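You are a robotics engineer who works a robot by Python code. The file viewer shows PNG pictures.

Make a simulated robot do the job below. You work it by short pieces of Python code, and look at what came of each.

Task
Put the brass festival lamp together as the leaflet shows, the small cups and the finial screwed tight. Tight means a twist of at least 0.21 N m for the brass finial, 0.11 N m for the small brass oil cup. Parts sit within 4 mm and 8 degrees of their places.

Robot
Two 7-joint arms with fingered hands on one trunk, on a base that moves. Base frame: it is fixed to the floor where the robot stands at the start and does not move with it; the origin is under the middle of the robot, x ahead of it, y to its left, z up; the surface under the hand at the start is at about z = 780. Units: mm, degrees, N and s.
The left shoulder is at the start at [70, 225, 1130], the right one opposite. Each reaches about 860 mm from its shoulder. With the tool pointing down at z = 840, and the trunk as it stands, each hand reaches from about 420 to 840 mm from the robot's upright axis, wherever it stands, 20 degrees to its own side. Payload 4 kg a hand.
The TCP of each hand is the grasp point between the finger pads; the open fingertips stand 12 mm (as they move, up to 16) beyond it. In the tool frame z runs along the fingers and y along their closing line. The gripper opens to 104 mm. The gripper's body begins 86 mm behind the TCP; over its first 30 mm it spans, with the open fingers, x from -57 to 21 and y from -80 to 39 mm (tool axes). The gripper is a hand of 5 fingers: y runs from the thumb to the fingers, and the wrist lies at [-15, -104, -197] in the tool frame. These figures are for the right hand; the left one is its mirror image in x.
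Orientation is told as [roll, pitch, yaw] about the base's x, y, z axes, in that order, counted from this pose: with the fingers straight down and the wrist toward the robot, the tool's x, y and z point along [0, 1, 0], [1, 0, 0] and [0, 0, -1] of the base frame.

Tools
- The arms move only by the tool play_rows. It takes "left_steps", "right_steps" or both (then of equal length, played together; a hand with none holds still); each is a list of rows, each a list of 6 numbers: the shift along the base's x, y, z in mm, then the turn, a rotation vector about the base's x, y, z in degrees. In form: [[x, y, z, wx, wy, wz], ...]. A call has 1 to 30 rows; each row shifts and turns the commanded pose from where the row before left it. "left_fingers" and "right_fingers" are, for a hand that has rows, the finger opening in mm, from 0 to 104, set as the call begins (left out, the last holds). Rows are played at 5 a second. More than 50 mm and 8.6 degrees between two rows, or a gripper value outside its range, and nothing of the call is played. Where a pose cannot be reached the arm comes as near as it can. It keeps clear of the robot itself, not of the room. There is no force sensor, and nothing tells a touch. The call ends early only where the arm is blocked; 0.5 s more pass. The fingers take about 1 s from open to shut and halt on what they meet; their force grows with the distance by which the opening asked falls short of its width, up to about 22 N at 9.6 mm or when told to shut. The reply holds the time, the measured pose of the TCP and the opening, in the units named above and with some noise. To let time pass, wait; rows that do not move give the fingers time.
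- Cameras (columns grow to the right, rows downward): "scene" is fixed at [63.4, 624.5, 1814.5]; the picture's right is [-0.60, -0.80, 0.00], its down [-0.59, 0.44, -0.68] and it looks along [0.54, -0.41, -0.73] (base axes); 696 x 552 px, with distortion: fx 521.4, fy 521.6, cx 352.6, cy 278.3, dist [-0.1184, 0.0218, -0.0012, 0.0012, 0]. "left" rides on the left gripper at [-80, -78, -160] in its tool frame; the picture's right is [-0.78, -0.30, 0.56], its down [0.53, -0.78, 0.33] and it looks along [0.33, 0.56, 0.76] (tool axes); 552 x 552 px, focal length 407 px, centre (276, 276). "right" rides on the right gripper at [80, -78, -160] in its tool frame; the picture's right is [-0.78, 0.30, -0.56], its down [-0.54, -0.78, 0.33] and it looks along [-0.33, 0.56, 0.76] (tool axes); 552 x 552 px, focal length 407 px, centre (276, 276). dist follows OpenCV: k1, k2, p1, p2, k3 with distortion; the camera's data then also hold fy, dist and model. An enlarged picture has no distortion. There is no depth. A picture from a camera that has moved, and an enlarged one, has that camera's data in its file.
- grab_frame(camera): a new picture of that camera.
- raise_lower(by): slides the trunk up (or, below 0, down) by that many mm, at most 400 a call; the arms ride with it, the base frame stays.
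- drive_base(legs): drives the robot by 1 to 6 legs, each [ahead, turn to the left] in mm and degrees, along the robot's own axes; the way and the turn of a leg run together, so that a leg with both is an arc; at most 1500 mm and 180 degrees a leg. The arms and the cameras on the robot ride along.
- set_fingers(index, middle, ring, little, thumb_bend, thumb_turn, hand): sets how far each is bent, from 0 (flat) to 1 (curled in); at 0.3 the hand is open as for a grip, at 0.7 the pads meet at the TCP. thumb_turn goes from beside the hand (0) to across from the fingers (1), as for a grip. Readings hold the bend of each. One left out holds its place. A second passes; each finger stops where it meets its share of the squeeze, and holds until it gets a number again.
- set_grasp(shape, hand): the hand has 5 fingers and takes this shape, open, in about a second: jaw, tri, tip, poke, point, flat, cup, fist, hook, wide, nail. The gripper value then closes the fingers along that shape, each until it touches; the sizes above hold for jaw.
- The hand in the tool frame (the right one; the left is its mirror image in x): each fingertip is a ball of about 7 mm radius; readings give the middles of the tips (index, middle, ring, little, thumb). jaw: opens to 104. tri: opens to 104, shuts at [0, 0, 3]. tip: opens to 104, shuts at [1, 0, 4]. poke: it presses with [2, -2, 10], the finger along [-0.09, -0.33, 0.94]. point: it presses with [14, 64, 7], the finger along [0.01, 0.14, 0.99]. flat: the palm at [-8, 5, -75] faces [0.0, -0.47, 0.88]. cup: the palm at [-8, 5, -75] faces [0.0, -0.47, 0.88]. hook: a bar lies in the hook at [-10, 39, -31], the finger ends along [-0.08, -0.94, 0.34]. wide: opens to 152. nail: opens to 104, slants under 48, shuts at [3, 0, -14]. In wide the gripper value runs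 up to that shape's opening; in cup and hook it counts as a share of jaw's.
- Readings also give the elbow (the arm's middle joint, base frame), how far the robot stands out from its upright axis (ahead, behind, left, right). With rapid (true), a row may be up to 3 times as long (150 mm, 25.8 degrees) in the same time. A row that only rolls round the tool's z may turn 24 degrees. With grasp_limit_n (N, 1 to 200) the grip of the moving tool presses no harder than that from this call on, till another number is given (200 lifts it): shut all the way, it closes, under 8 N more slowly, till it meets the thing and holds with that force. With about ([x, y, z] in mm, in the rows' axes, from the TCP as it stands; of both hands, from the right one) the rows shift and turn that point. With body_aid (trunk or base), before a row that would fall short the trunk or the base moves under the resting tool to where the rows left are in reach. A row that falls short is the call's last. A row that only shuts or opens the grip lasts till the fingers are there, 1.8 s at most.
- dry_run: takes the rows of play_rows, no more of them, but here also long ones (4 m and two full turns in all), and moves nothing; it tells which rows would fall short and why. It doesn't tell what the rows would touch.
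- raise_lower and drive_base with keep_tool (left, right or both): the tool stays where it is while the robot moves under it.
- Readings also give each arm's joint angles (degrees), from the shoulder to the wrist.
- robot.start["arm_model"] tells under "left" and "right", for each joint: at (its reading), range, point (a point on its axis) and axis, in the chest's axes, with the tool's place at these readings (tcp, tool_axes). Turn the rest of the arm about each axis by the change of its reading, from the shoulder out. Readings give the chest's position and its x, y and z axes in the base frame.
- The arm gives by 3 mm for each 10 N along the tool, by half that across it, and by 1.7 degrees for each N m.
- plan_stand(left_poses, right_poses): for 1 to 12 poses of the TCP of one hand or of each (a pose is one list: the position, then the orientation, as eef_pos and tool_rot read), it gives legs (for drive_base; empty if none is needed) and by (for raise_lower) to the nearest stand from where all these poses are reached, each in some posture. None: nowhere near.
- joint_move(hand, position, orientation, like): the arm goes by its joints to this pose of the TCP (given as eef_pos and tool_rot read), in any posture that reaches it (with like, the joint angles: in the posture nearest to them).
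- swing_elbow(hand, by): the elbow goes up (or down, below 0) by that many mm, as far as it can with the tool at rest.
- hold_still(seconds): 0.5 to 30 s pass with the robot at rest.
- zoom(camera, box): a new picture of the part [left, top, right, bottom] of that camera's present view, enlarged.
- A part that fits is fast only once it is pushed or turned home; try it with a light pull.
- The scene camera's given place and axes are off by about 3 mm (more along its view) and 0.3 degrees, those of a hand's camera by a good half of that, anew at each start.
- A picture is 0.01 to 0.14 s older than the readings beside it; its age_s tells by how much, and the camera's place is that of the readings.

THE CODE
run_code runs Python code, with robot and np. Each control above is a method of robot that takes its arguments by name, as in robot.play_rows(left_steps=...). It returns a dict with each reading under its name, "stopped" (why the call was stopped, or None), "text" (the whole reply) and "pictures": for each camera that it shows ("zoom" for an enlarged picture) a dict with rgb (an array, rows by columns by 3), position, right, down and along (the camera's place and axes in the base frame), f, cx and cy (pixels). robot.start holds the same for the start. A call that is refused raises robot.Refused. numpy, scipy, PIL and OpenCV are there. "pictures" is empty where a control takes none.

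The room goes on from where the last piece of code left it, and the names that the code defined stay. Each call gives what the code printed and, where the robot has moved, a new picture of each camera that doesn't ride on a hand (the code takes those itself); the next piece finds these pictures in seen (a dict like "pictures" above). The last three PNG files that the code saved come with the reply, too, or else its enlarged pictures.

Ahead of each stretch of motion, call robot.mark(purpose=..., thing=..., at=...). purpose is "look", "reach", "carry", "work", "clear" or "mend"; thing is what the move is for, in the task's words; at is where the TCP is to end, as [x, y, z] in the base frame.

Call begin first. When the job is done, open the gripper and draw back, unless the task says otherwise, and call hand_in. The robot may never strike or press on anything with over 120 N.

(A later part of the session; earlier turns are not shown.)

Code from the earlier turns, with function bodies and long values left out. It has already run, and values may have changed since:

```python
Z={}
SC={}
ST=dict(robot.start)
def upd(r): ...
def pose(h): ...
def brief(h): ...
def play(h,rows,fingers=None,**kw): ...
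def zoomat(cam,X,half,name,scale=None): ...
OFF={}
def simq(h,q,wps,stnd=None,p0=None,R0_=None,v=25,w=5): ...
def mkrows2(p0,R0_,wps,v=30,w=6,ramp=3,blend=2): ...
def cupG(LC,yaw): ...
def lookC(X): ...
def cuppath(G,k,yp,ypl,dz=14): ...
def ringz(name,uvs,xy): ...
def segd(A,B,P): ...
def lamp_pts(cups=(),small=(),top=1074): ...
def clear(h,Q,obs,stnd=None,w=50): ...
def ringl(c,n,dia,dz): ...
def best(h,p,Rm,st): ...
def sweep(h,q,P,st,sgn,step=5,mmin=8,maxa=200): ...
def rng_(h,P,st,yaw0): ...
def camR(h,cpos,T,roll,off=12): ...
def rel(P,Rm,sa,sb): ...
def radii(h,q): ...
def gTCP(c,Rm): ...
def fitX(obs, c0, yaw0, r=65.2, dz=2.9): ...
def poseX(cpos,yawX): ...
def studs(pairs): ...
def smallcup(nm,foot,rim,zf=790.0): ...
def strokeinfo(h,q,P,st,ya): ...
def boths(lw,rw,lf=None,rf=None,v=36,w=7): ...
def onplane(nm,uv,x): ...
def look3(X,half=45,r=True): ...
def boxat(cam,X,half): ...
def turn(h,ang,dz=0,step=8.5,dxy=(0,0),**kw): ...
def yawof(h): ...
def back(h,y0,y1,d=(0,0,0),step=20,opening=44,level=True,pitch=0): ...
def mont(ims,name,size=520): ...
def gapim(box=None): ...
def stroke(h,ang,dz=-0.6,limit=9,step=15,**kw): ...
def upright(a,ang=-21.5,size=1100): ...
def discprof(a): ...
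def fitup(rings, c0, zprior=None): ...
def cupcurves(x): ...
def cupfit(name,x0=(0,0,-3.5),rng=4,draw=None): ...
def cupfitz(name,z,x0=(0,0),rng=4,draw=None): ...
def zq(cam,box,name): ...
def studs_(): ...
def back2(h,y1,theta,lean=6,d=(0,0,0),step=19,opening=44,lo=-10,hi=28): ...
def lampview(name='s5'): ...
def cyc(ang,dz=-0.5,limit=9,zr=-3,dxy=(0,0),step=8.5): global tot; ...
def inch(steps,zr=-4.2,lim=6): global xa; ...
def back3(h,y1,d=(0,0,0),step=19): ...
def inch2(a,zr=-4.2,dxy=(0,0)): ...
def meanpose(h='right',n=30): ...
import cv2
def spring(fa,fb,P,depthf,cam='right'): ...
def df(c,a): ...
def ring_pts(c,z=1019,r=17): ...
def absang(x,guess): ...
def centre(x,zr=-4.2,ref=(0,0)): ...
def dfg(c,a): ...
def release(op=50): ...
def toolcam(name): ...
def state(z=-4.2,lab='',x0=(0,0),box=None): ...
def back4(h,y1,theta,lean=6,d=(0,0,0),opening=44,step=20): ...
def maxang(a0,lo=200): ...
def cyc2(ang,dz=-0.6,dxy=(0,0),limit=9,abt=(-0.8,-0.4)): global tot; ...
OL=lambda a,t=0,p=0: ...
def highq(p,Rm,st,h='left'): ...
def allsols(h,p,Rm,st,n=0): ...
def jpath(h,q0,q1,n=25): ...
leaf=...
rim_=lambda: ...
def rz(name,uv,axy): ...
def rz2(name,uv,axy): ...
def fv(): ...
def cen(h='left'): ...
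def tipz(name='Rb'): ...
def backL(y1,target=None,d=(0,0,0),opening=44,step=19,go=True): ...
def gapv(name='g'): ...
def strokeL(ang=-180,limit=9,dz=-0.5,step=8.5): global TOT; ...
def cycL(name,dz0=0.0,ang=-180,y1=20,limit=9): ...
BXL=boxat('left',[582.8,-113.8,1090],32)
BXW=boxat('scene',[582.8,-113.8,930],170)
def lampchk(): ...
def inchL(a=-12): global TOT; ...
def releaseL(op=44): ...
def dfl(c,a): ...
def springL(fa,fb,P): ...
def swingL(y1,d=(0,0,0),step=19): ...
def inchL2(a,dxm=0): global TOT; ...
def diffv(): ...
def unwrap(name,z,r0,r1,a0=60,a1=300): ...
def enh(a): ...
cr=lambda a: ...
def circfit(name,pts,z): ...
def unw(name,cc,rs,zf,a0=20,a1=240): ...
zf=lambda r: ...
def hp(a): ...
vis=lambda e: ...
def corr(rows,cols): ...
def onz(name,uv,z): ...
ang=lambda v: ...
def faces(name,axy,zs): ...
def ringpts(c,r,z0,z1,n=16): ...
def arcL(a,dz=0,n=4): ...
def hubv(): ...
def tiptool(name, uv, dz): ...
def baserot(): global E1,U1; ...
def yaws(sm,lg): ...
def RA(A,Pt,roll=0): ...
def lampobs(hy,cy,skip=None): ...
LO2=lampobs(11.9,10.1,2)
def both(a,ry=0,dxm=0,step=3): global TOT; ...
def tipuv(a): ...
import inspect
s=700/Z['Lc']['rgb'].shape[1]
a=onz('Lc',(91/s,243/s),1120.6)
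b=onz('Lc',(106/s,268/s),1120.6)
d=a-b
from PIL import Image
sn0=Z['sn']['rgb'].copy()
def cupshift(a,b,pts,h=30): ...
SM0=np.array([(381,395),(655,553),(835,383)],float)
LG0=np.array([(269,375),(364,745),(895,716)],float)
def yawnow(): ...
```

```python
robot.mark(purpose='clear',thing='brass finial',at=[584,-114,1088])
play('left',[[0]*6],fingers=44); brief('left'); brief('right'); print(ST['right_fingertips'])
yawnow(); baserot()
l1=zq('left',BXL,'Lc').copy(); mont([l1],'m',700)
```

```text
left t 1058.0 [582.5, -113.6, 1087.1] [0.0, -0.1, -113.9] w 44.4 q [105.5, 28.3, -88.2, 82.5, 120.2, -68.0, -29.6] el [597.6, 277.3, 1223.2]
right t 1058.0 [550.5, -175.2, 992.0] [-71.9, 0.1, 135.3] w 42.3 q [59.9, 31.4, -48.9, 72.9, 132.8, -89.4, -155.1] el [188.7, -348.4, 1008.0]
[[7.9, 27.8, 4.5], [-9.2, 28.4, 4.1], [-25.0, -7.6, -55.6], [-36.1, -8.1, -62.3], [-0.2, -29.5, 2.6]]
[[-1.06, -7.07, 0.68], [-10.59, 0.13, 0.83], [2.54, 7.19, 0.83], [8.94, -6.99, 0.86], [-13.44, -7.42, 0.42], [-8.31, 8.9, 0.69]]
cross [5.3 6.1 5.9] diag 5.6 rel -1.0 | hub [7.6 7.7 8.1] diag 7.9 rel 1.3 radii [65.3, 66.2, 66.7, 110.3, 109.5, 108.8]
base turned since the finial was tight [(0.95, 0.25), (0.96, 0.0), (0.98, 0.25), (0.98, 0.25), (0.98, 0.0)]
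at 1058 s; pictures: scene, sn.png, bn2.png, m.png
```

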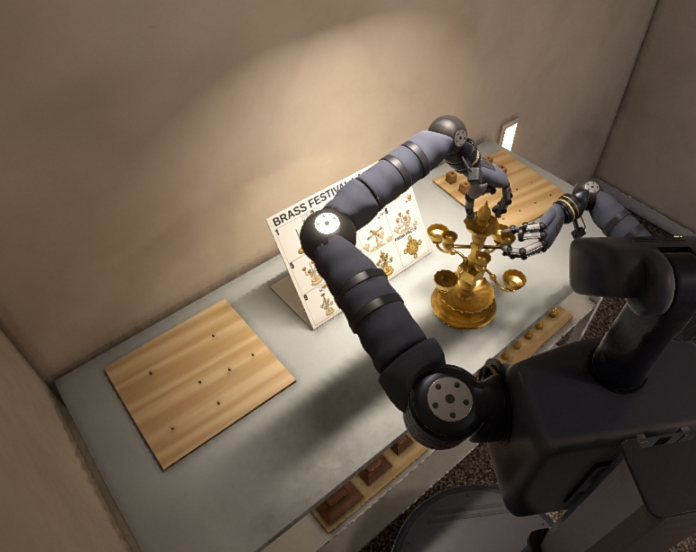

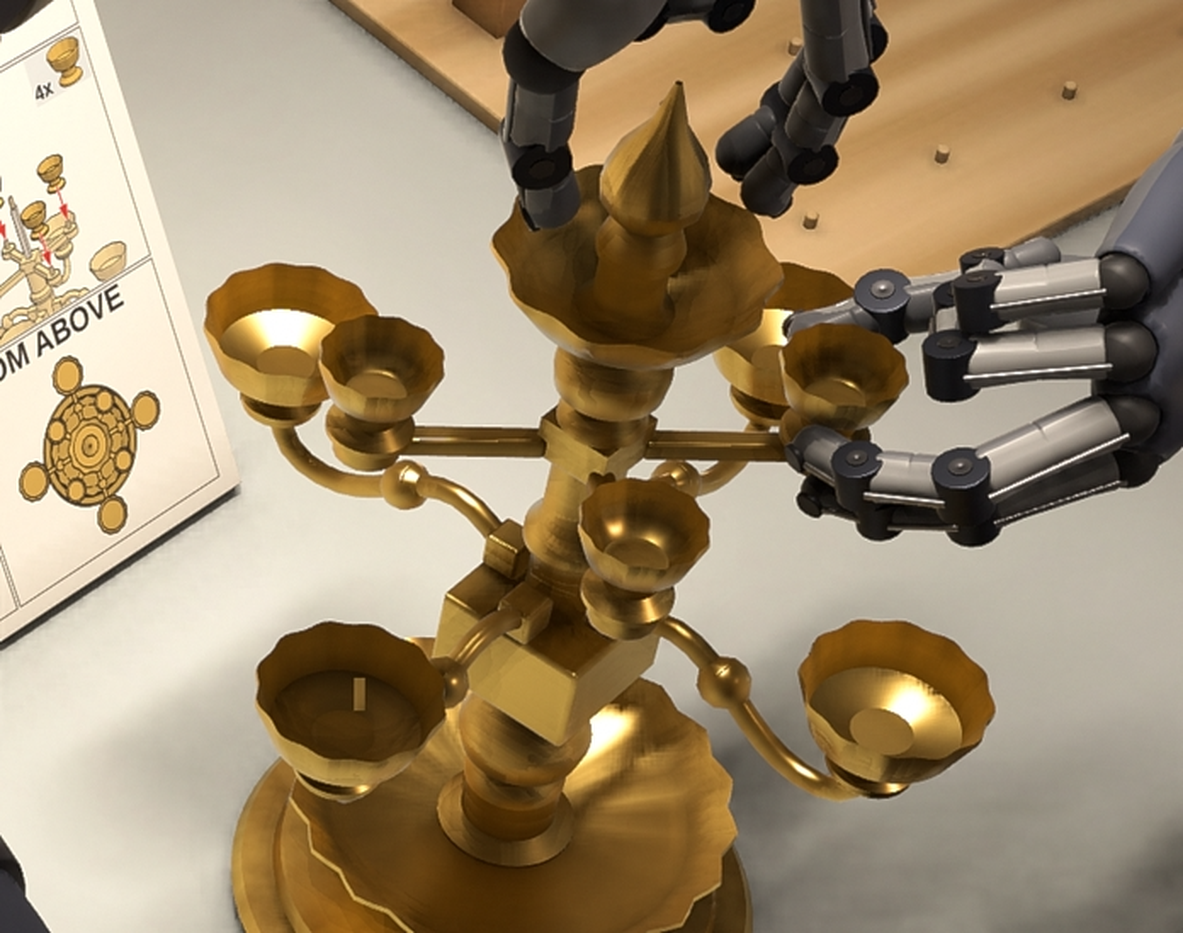

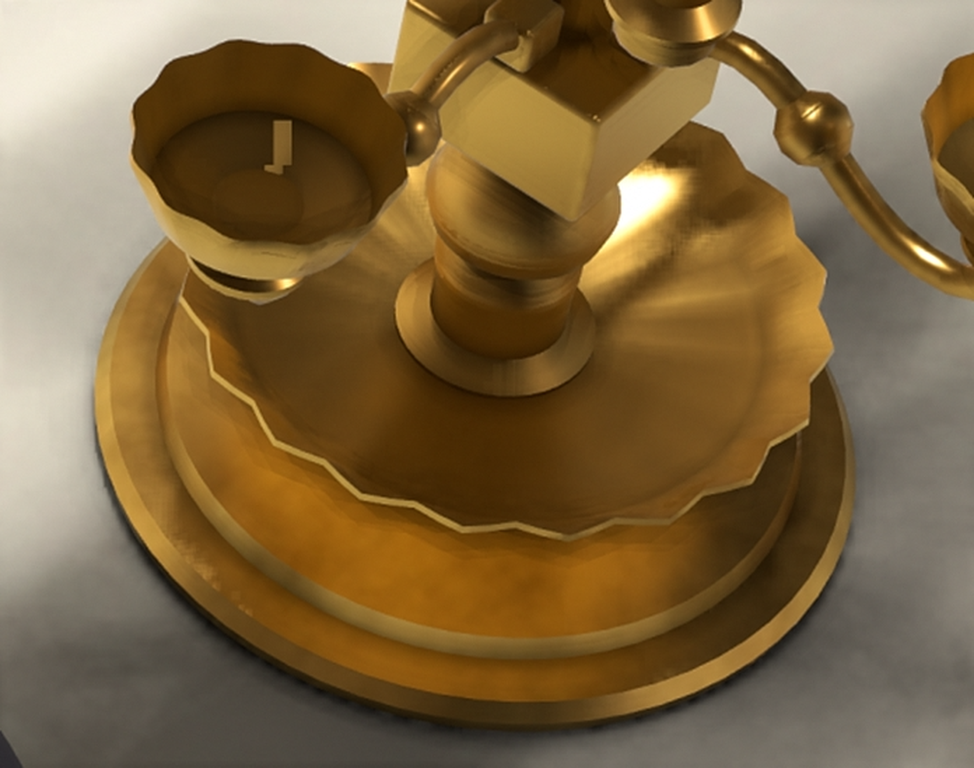

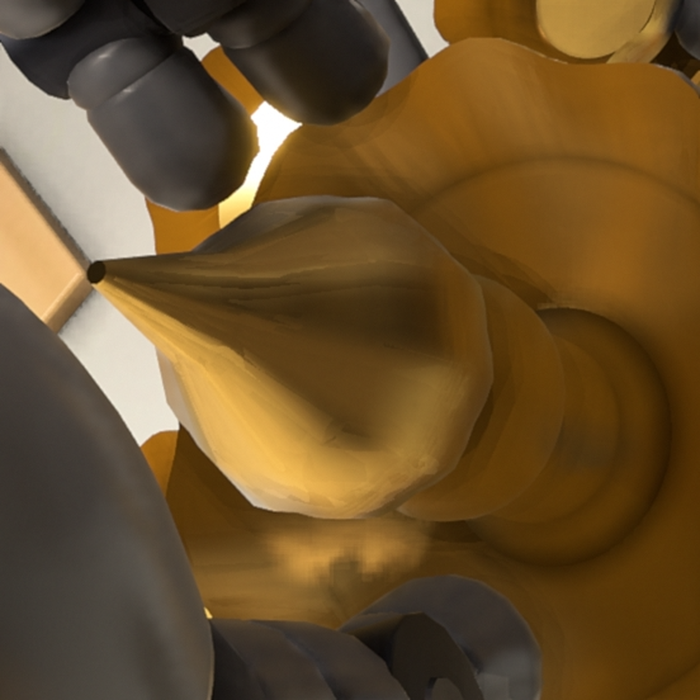

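```python
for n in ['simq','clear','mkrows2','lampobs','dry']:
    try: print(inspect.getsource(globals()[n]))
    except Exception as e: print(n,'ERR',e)
print(type(LO2), np.shape(LO2) if not isinstance(LO2,dict) else LO2.keys(), np.shape(leaf))
```

```text
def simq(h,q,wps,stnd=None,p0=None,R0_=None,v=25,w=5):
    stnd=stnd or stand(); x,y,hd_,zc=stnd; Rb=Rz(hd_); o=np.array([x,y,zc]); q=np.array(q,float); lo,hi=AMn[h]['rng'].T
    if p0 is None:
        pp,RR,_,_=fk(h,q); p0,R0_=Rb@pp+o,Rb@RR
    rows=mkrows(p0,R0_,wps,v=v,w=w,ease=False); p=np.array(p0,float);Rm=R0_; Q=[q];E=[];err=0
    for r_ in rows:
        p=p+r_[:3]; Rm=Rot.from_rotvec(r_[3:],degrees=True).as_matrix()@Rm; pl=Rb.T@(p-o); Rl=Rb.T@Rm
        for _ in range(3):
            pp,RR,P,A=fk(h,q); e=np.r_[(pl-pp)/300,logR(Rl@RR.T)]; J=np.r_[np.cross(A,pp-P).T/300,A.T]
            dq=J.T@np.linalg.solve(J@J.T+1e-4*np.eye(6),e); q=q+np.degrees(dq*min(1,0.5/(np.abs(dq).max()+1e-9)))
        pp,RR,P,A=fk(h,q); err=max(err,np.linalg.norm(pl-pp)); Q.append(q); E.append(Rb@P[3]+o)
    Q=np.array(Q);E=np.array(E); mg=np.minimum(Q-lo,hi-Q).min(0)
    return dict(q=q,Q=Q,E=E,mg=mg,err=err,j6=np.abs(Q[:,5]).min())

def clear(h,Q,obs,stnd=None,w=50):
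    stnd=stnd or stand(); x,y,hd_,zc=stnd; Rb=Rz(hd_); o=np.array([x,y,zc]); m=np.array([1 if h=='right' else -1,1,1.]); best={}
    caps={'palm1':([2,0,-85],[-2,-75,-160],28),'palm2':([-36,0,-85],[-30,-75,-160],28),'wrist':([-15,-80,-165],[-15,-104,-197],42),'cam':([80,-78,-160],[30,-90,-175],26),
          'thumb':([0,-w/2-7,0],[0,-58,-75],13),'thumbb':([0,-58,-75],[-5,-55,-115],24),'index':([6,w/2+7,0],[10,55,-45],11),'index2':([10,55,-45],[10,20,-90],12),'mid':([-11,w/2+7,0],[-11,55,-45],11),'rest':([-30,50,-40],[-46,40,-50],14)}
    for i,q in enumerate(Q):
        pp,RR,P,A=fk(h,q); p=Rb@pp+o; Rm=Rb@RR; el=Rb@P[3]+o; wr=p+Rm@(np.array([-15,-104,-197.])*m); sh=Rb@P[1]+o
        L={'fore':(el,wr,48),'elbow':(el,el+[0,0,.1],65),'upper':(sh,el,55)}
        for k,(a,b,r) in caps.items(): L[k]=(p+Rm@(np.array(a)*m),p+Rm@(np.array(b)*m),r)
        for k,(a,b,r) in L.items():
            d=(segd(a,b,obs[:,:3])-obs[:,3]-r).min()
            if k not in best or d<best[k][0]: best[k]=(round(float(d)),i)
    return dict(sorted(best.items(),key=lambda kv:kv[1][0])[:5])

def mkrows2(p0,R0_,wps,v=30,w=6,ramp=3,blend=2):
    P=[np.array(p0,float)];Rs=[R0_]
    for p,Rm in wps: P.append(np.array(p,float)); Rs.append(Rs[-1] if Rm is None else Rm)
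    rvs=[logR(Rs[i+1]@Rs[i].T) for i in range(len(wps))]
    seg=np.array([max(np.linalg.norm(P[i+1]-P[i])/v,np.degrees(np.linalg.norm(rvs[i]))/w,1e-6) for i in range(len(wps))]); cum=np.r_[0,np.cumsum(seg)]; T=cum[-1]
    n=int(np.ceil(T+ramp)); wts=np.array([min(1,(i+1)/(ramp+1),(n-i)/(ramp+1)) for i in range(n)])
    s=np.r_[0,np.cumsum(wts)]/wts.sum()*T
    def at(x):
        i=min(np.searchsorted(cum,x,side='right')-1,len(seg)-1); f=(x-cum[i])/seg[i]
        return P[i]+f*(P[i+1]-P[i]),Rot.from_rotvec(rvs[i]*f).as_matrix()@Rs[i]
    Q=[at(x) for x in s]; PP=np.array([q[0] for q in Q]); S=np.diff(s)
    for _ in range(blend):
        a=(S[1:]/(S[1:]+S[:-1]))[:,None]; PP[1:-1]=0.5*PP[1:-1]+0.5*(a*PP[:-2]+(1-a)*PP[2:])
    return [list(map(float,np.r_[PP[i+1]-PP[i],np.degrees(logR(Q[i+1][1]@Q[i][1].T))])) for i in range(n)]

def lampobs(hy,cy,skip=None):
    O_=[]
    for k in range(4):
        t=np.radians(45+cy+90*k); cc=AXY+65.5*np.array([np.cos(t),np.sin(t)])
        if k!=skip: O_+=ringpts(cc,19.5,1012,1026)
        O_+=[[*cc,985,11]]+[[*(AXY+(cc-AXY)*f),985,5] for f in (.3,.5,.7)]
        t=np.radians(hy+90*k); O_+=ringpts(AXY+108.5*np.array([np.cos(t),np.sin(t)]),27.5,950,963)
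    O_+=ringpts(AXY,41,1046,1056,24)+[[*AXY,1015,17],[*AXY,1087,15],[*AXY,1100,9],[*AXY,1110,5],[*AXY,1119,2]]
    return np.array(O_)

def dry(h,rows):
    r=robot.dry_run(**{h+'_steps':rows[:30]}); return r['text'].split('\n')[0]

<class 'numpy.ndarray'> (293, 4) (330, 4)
at 1058 s; pictures: none, as the robot has not moved
```

```python
LO3=lampobs(7.9,5.6)
PR,MR=pose('right'); PL,ML=pose('left')
print(MR.round(2))
r1=PR+MR[:,1]*4-MR[:,2]*4; r2=r1-MR[:,2]*70; r3=r2+np.array([-45,-45,45.])
wR=[(r1,MR),(r2,MR),(r3,MR)]
sR=simq('right',ST['right_joint angles'],wR,v=8); print(sR['mg'].round(),sR['err'],sR['E'][-1].round(),r3)
for i in range(0,len(sR['Q']),2): print(i,clear('right',sR['Q'][i:i+1],LO3,w=42))
l1_=PL+[0,0,70]; l2_=np.array([545,30,1185.])
wL=[(l1_,ML),(l2_,OL(-75))]
sL=simq('left',ST['left_joint angles'],wL,v=12); print(sL['mg'].round(),sL['err'],sL['E'][[0,-1]].round(),sL['E'].max(0).round())
print(clear('left',sL['Q'],LO3,w=44)); print(clear('left',sL['Q'],leaf,w=44))
rowsR=mkrows2(PR,MR,wR,v=14,w=5,ramp=3,blend=1); rowsL=mkrows2(PL,ML,wL,v=22,w=5,ramp=3,blend=1)
print(len(rowsR),len(rowsL)); print(np.round(rowsR,1)[:6]); print(np.round(rowsL,1)[:8])
n=max(len(rowsR),len(rowsL)); rowsR+= [[0]*6]*(n-len(rowsR)); rowsL+=[[0]*6]*(n-len(rowsL))
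print(robot.dry_run(left_steps=rowsL,right_steps=rowsR)['text'][:400])
```

```text
[[-0.22 -0.71  0.67]
 [-0.22  0.7   0.68]
 [-0.95 -0.   -0.31]]
[109.  54.  98.  66.  21.  15.  17.] 2.298568844698147e-08 [ 114. -390. 1041.] [ 453.15 -267.35 1059.98]
0 {'mid': (-7, 0), 'index': (-6, 0), 'thumb': (15, 0), 'rest': (16, 0), 'index2': (24, 0)}
2 {'mid': (-6, 0), 'index': (4, 0), 'thumb': (13, 0), 'rest': (28, 0), 'index2': (31, 0)}
4 {'mid': (3, 0), 'index': (13, 0), 'thumb': (19, 0), 'rest': (42, 0), 'index2': (43, 0)}
6 {'mid': (17, 0), 'index': (23, 0), 'thumb': (28, 0), 'rest': (55, 0), 'index2': (56, 0)}
8 {'mid': (31, 0), 'index': (36, 0), 'thumb': (41, 0), 'index2': (70, 0), 'rest': (70, 0)}
10 {'mid': (45, 0), 'index': (50, 0), 'thumb': (53, 0), 'index2': (85, 0), 'rest': (85, 0)}
12 {'mid': (59, 0), 'index': (63, 0), 'thumb': (65, 0), 'rest': (99, 0), 'index2': (101, 0)}
14 {'mid': (73, 0), 'index': (76, 0), 'thumb': (77, 0), 'rest': (114, 0), 'index2': (117, 0)}
16 {'mid': (88, 0), 'index': (90, 0), 'thumb': (91, 0), 'rest': (130, 0), 'index2': (133, 0)}
18 {'mid': (103, 0), 'index': (104, 0), 'thumb': (105, 0), 'rest': (145, 0), 'index2': (148, 0)}
[ 40.  48.  55.  31.  40.  40. 142.] 2.9136737554049183e-07 [[ 597.  276. 1229.]
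 [ 551.  429. 1285.]] [ 597.  429. 1285.]
{'thumb': (1, 0), 'index': (4, 0), 'mid': (5, 0), 'palm1': (24, 0), 'palm2': (35, 0)}
{'elbow': (261, 0), 'upper': (271, 0), 'thumb': (271, 0), 'fore': (276, 0), 'palm2': (276, 0)}
14 14
[[-3.2 -0.5  0.8  0.   0.   0. ]
 [-5.4 -3.1  2.   0.   0.   0. ]
 [-7.2 -6.6  3.2  0.   0.   0. ]
 [-9.3 -9.4  4.3  0.   0.   0. ]
 [-9.3 -9.4  4.3  0.   0.   0. ]
 [-9.3 -9.4  4.4  0.   0.   0. ]]
[[ 0.   0.   5.5  0.   0.   0. ]
 [ 0.   0.  11.   0.   0.   0. ]
 [ 0.   0.  16.4  0.   0.   0. ]
 [-0.4  1.4 20.5  0.   0.   0. ]
 [-1.9  7.4 14.5  0.  -0.   1.5]
 [-4.  15.2  6.8  0.  -0.   5. ]
 [-4.8 18.4  3.6  0.  -0.   5. ]
 [-4.8 18.4  3.6  0.  -0.   5. ]]
every row is in reach
left fingertips at the last pose, as now bent (base frame): [[544.0, 0.0, 1182.0], [561.0, 4.0, 1182.0], [568.0, 43.0, 1242.0], [578.0, 47.0, 1248.0], [538.0, 59.0, 1183.0]]
right fingertips at the last pose, as now bent (base frame): [[432.0, -247.0, 1052.0], [437.0, -244.0, 1068.0], [426.0, -304.0, 1101.0], [424.0, -307.0, 1114.0], [475.0, -287.0, 1060.0]]
at 1058 s; pictures: scene
```

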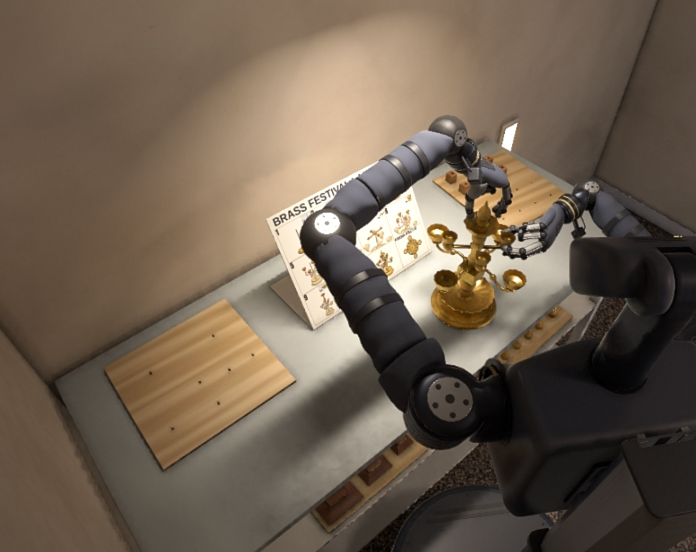

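```python
hb=-MR[:,2].copy(); hb[2]=0; hb/=np.linalg.norm(hb)
r1=PR+MR[:,1]*5+hb*2; r2=r1+hb*28; r3=r2-MR[:,2]*45; r4=r3+np.array([-45,-45,50.])
wR=[(r1,MR),(r2,MR),(r3,MR),(r4,MR)]
sR=simq('right',ST['right_joint angles'],wR,v=6); print(sR['mg'].round(),r4)
for i in range(0,9): print(i,clear('right',sR['Q'][i:i+1],LO3,w=42))
rowsR=[[float(x) for x in np.r_[(r1-PR)*f,0,0,0]] for f in (0.45,0.55)]+mkrows2(r1,MR,wR[1:],v=16,w=5,ramp=2,blend=1)
l1_=PL+[0,0,80]; wL=[(l1_,ML),(l2_,OL(-75))]; rowsL=mkrows2(PL,ML,wL,v=22,w=5,ramp=3,blend=1)
n=max(len(rowsR),len(rowsL)); rowsR+= [[0]*6]*(n-len(rowsR)); rowsL+=[[0]*6]*(n-len(rowsL))
t=robot.dry_run(left_steps=rowsL,right_steps=rowsR)['text'].split('\n')[0]; print(n,t)
if 'every row' in t:
    robot.mark(purpose='clear',thing='brass festival lamp',at=[float(x) for x in l2_])
    r=upd(robot.play_rows(left_steps=rowsL,right_steps=rowsR)); print(r.get('stopped')); brief('left'); brief('right')
    yawnow()
```

```text
[110.  54.  98.  65.  21.  15.  16.] [ 450.73 -268.38 1055.97]
0 {'mid': (-7, 0), 'index': (-6, 0), 'thumb': (15, 0), 'rest': (16, 0), 'index2': (24, 0)}
1 {'mid': (-4, 0), 'index': (-2, 0), 'thumb': (13, 0), 'rest': (20, 0), 'index2': (22, 0)}
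2 {'mid': (-4, 0), 'index': (0, 0), 'thumb': (14, 0), 'index2': (24, 0), 'rest': (24, 0)}
3 {'mid': (-2, 0), 'index': (4, 0), 'thumb': (15, 0), 'index2': (27, 0), 'rest': (28, 0)}
4 {'mid': (0, 0), 'index': (8, 0), 'thumb': (18, 0), 'index2': (30, 0), 'rest': (32, 0)}
5 {'mid': (4, 0), 'index': (13, 0), 'thumb': (20, 0), 'index2': (33, 0), 'rest': (37, 0)}
6 {'mid': (7, 0), 'index': (18, 0), 'thumb': (23, 0), 'index2': (37, 0), 'rest': (42, 0)}
7 {'mid': (11, 0), 'index': (23, 0), 'thumb': (25, 0), 'index2': (42, 0), 'rest': (47, 0)}
8 {'mid': (15, 0), 'index': (26, 0), 'thumb': (29, 0), 'index2': (48, 0), 'rest': (52, 0)}
15 every row is in reach
None
left t 1061.9 [546.4, 31.0, 1187.1] [-0.2, 0.0, -75.1] w 44.3 q [129.9, 51.3, -92.1, 112.6, 111.8, -71.8, 21.8] el [553.2, 426.8, 1284.2]
right t 1061.9 [449.4, -268.0, 1058.2] [-71.9, 0.1, 135.3] w 42.3 q [59.6, 47.4, -41.0, 78.7, 142.1, -100.5, -151.4] el [111.2, -390.7, 1037.8]
[[-1.19, -7.21, 0.47], [-10.3, 0.01, 0.84], [3.02, 7.13, 0.56], [8.84, -6.96, 0.85], [-13.01, -7.5, 0.76], [-8.2, 8.85, 0.62]]
cross [5.3 6.3 6. ] diag 5.6 rel -1.0 | hub [7.7 7.8 8.1] diag 7.9 rel 1.3 radii [65.3, 66.1, 66.9, 110.3, 109.3, 108.8]
at 1062 s; pictures: scene, sn.png
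```

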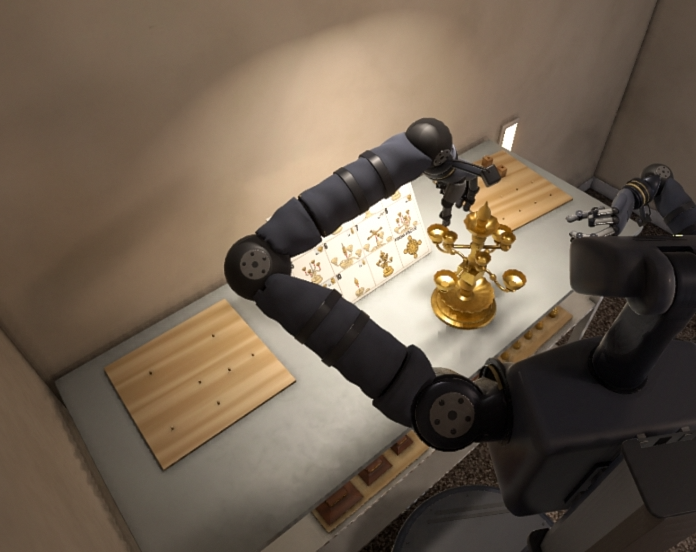

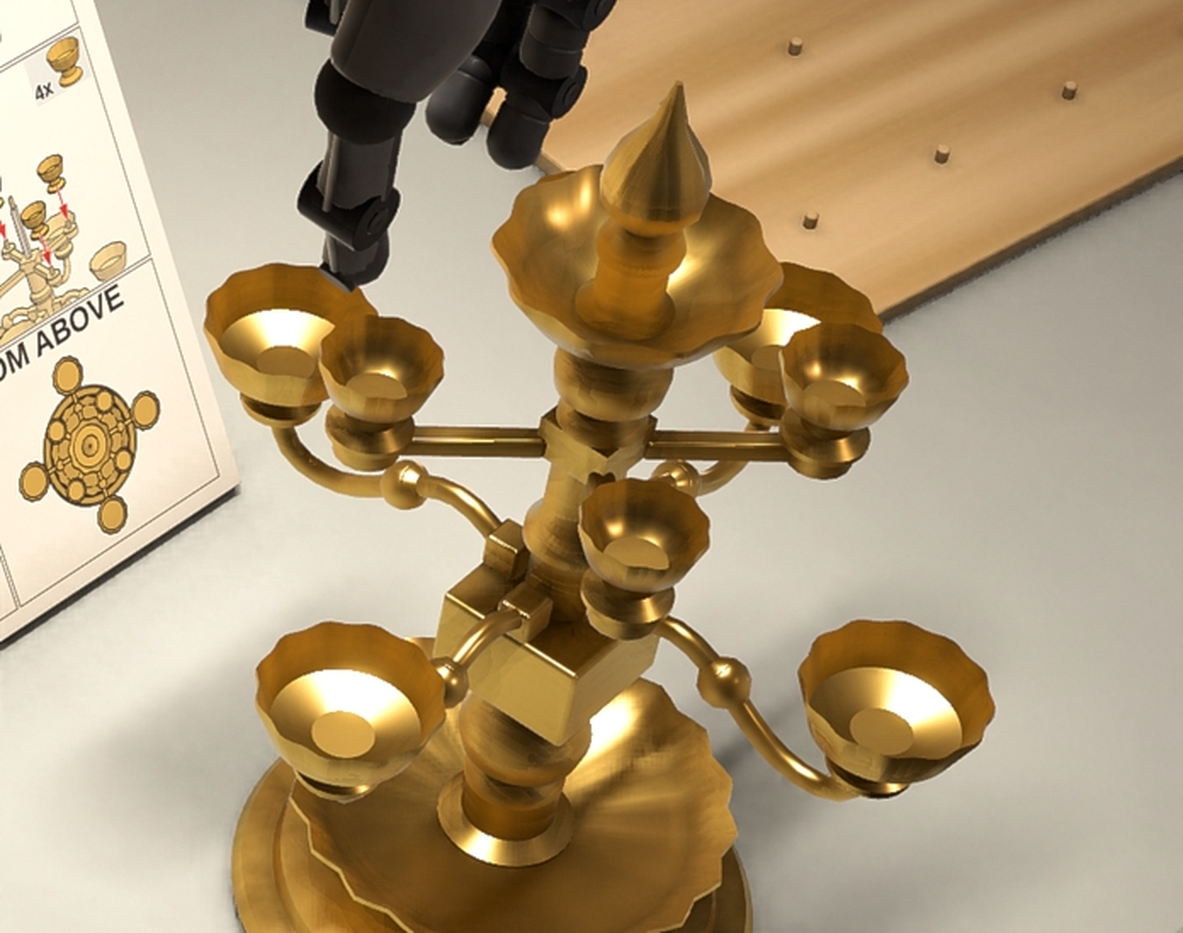

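```python
L_=robot.grab_frame(camera='left')['pictures']['left']; R_=robot.grab_frame(camera='right')['pictures']['right']
mont([L_['rgb'],R_['rgb']],'hands',760)
o=OFF.get('sn')
zoomat('scene',[582.8,-113.8,940],210,'fin',1.7)
lf=robot.zoom(camera='scene',box=[290,175,440,310])['pictures']['zoom']['rgb']
Image.fromarray(lf).resize((1200,int(1200*lf.shape[0]/lf.shape[1])),Image.LANCZOS).save('lf.png')
```

```text
at 1062 s; pictures: hands.png, fin.png, lf.png
```

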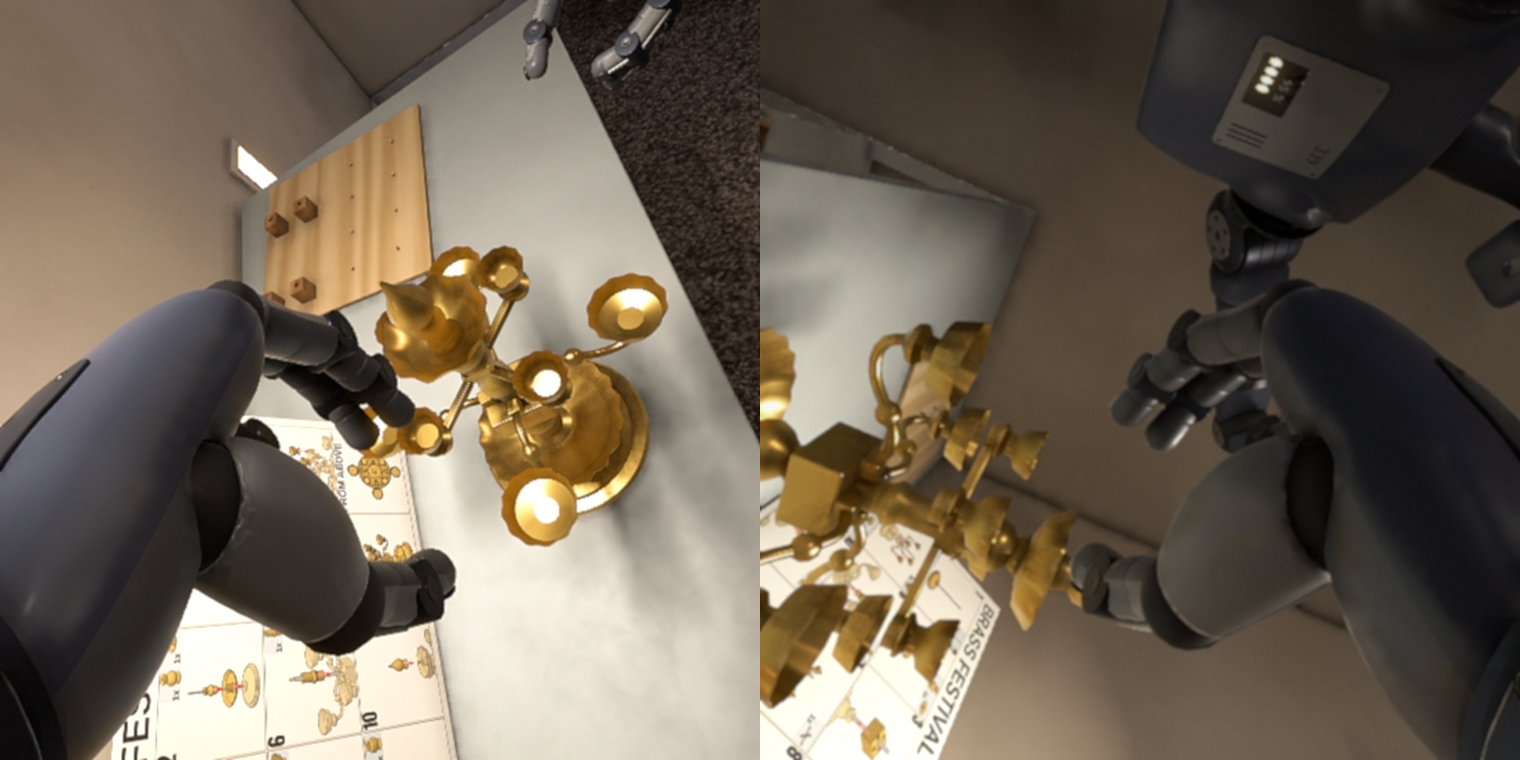

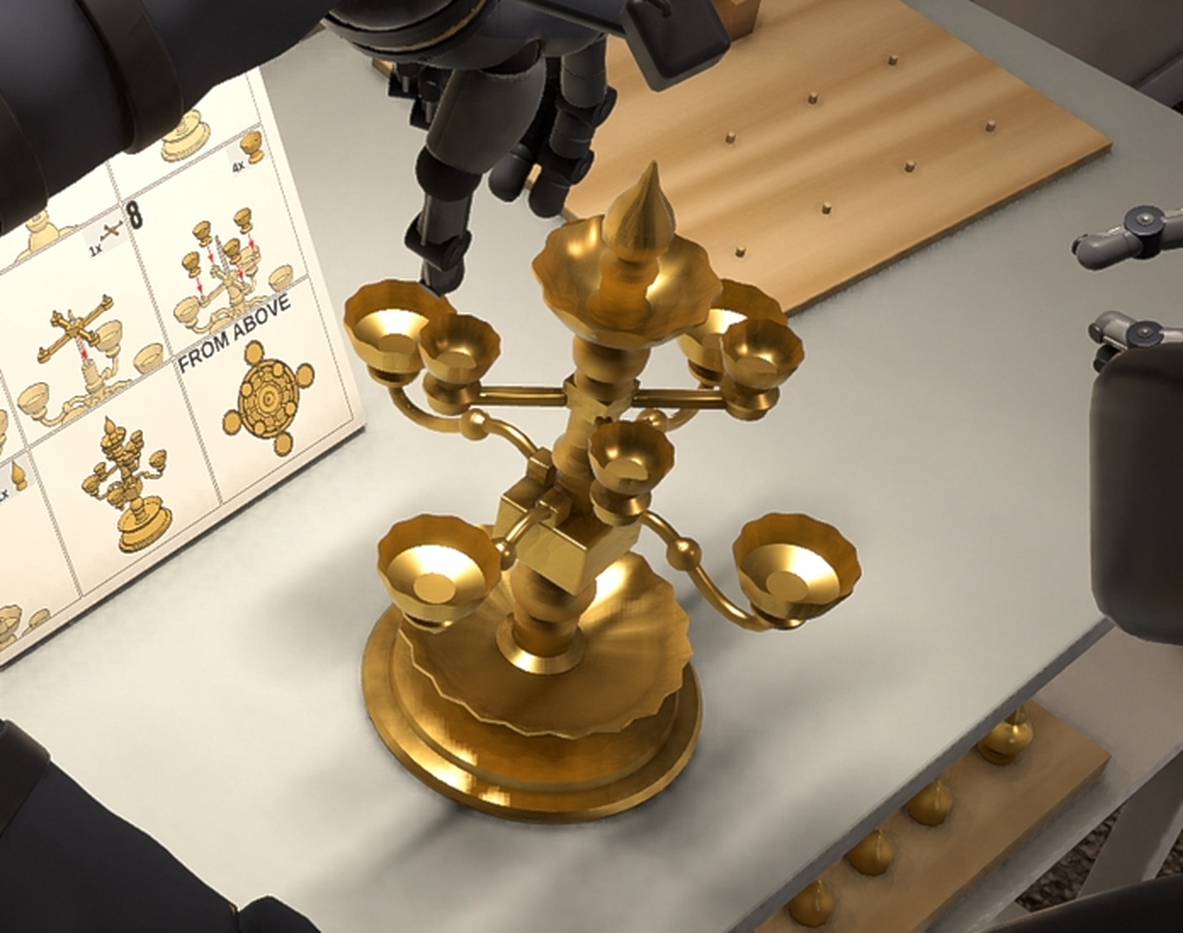

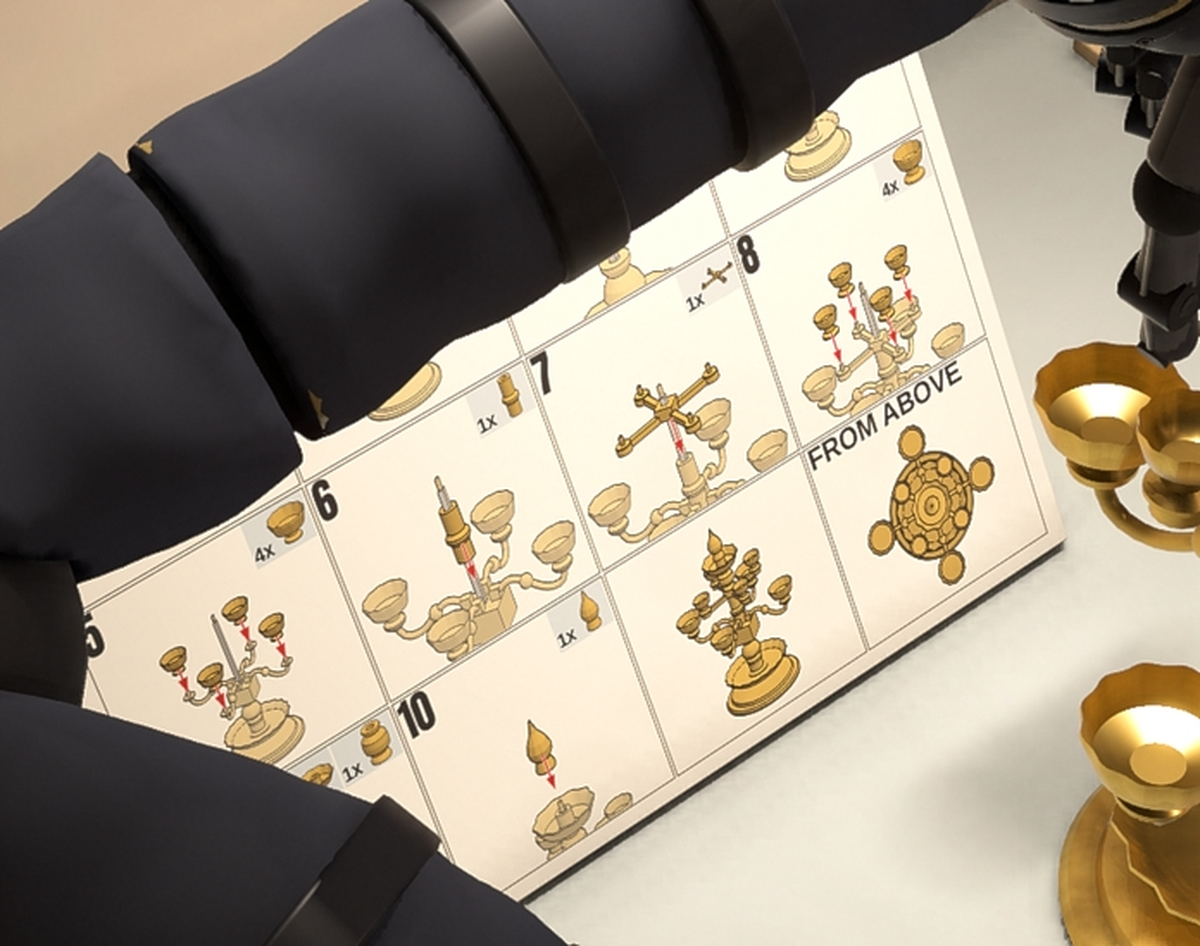

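```python
a=zq('right',[0,225,240,525],'Rf').copy()
g=(np.clip(a/255.*1.5,0,1)**0.8*255).astype(np.uint8)
im=Image.fromarray(g).rotate(107,expand=True,resample=Image.BICUBIC); im=im.resize((int(im.width*1.8),int(im.height*1.8)),Image.LANCZOS); im.save('side.png')
```

```text
at 1062 s; pictures: side.png
```

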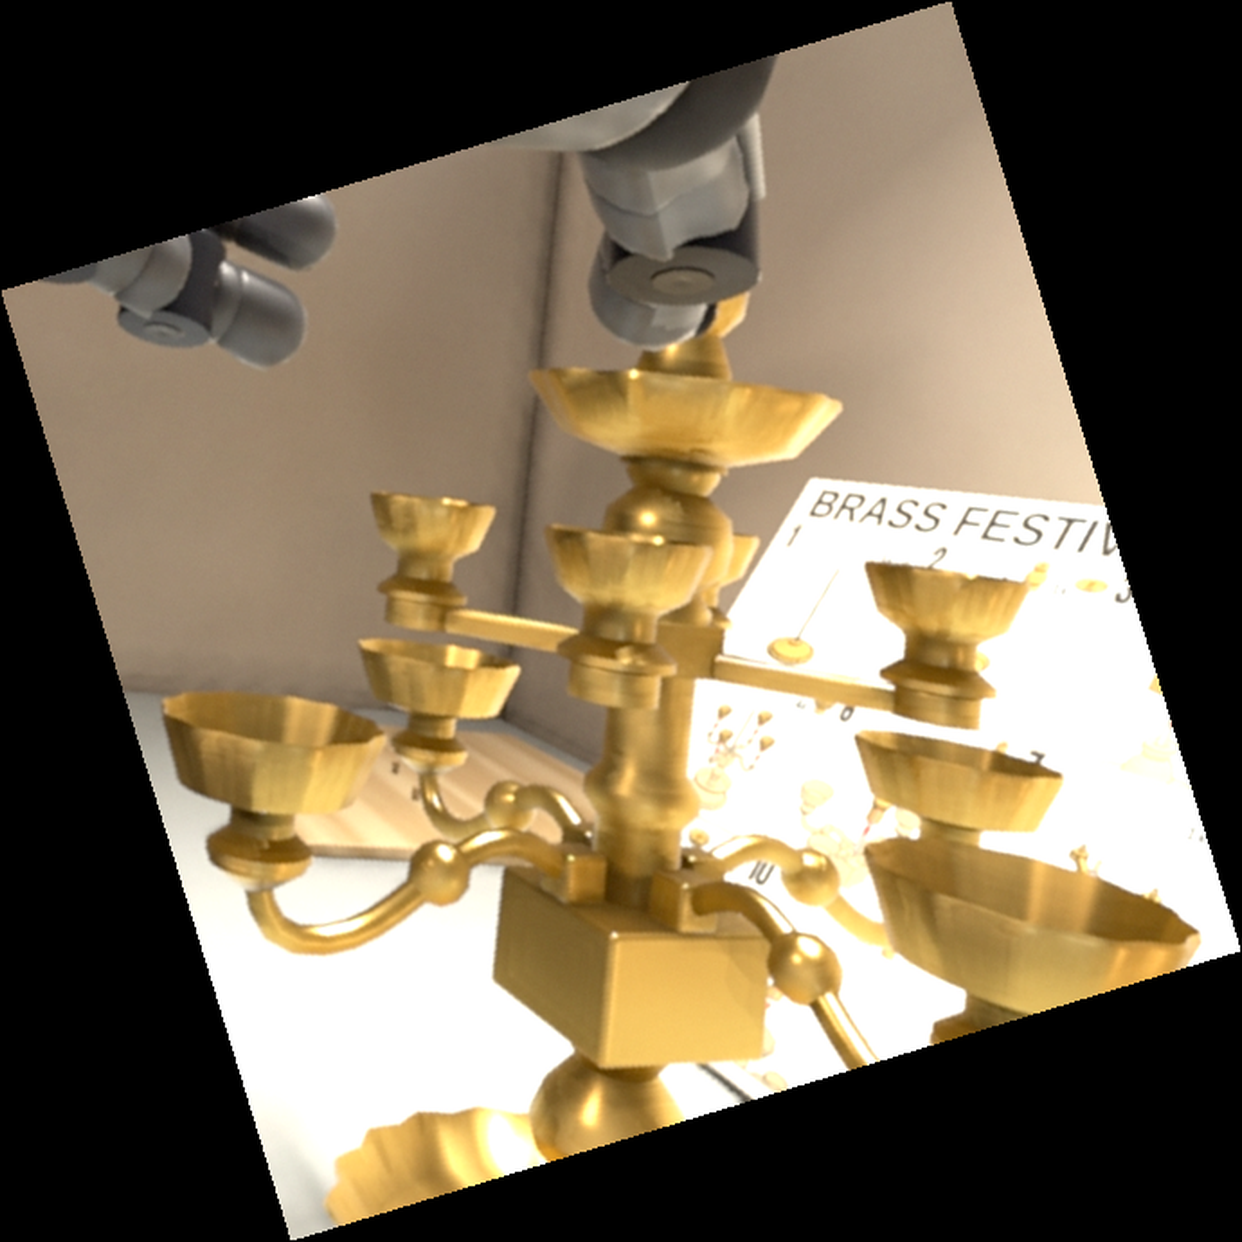

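Request:
hand_in()

```text
Handed in.
```

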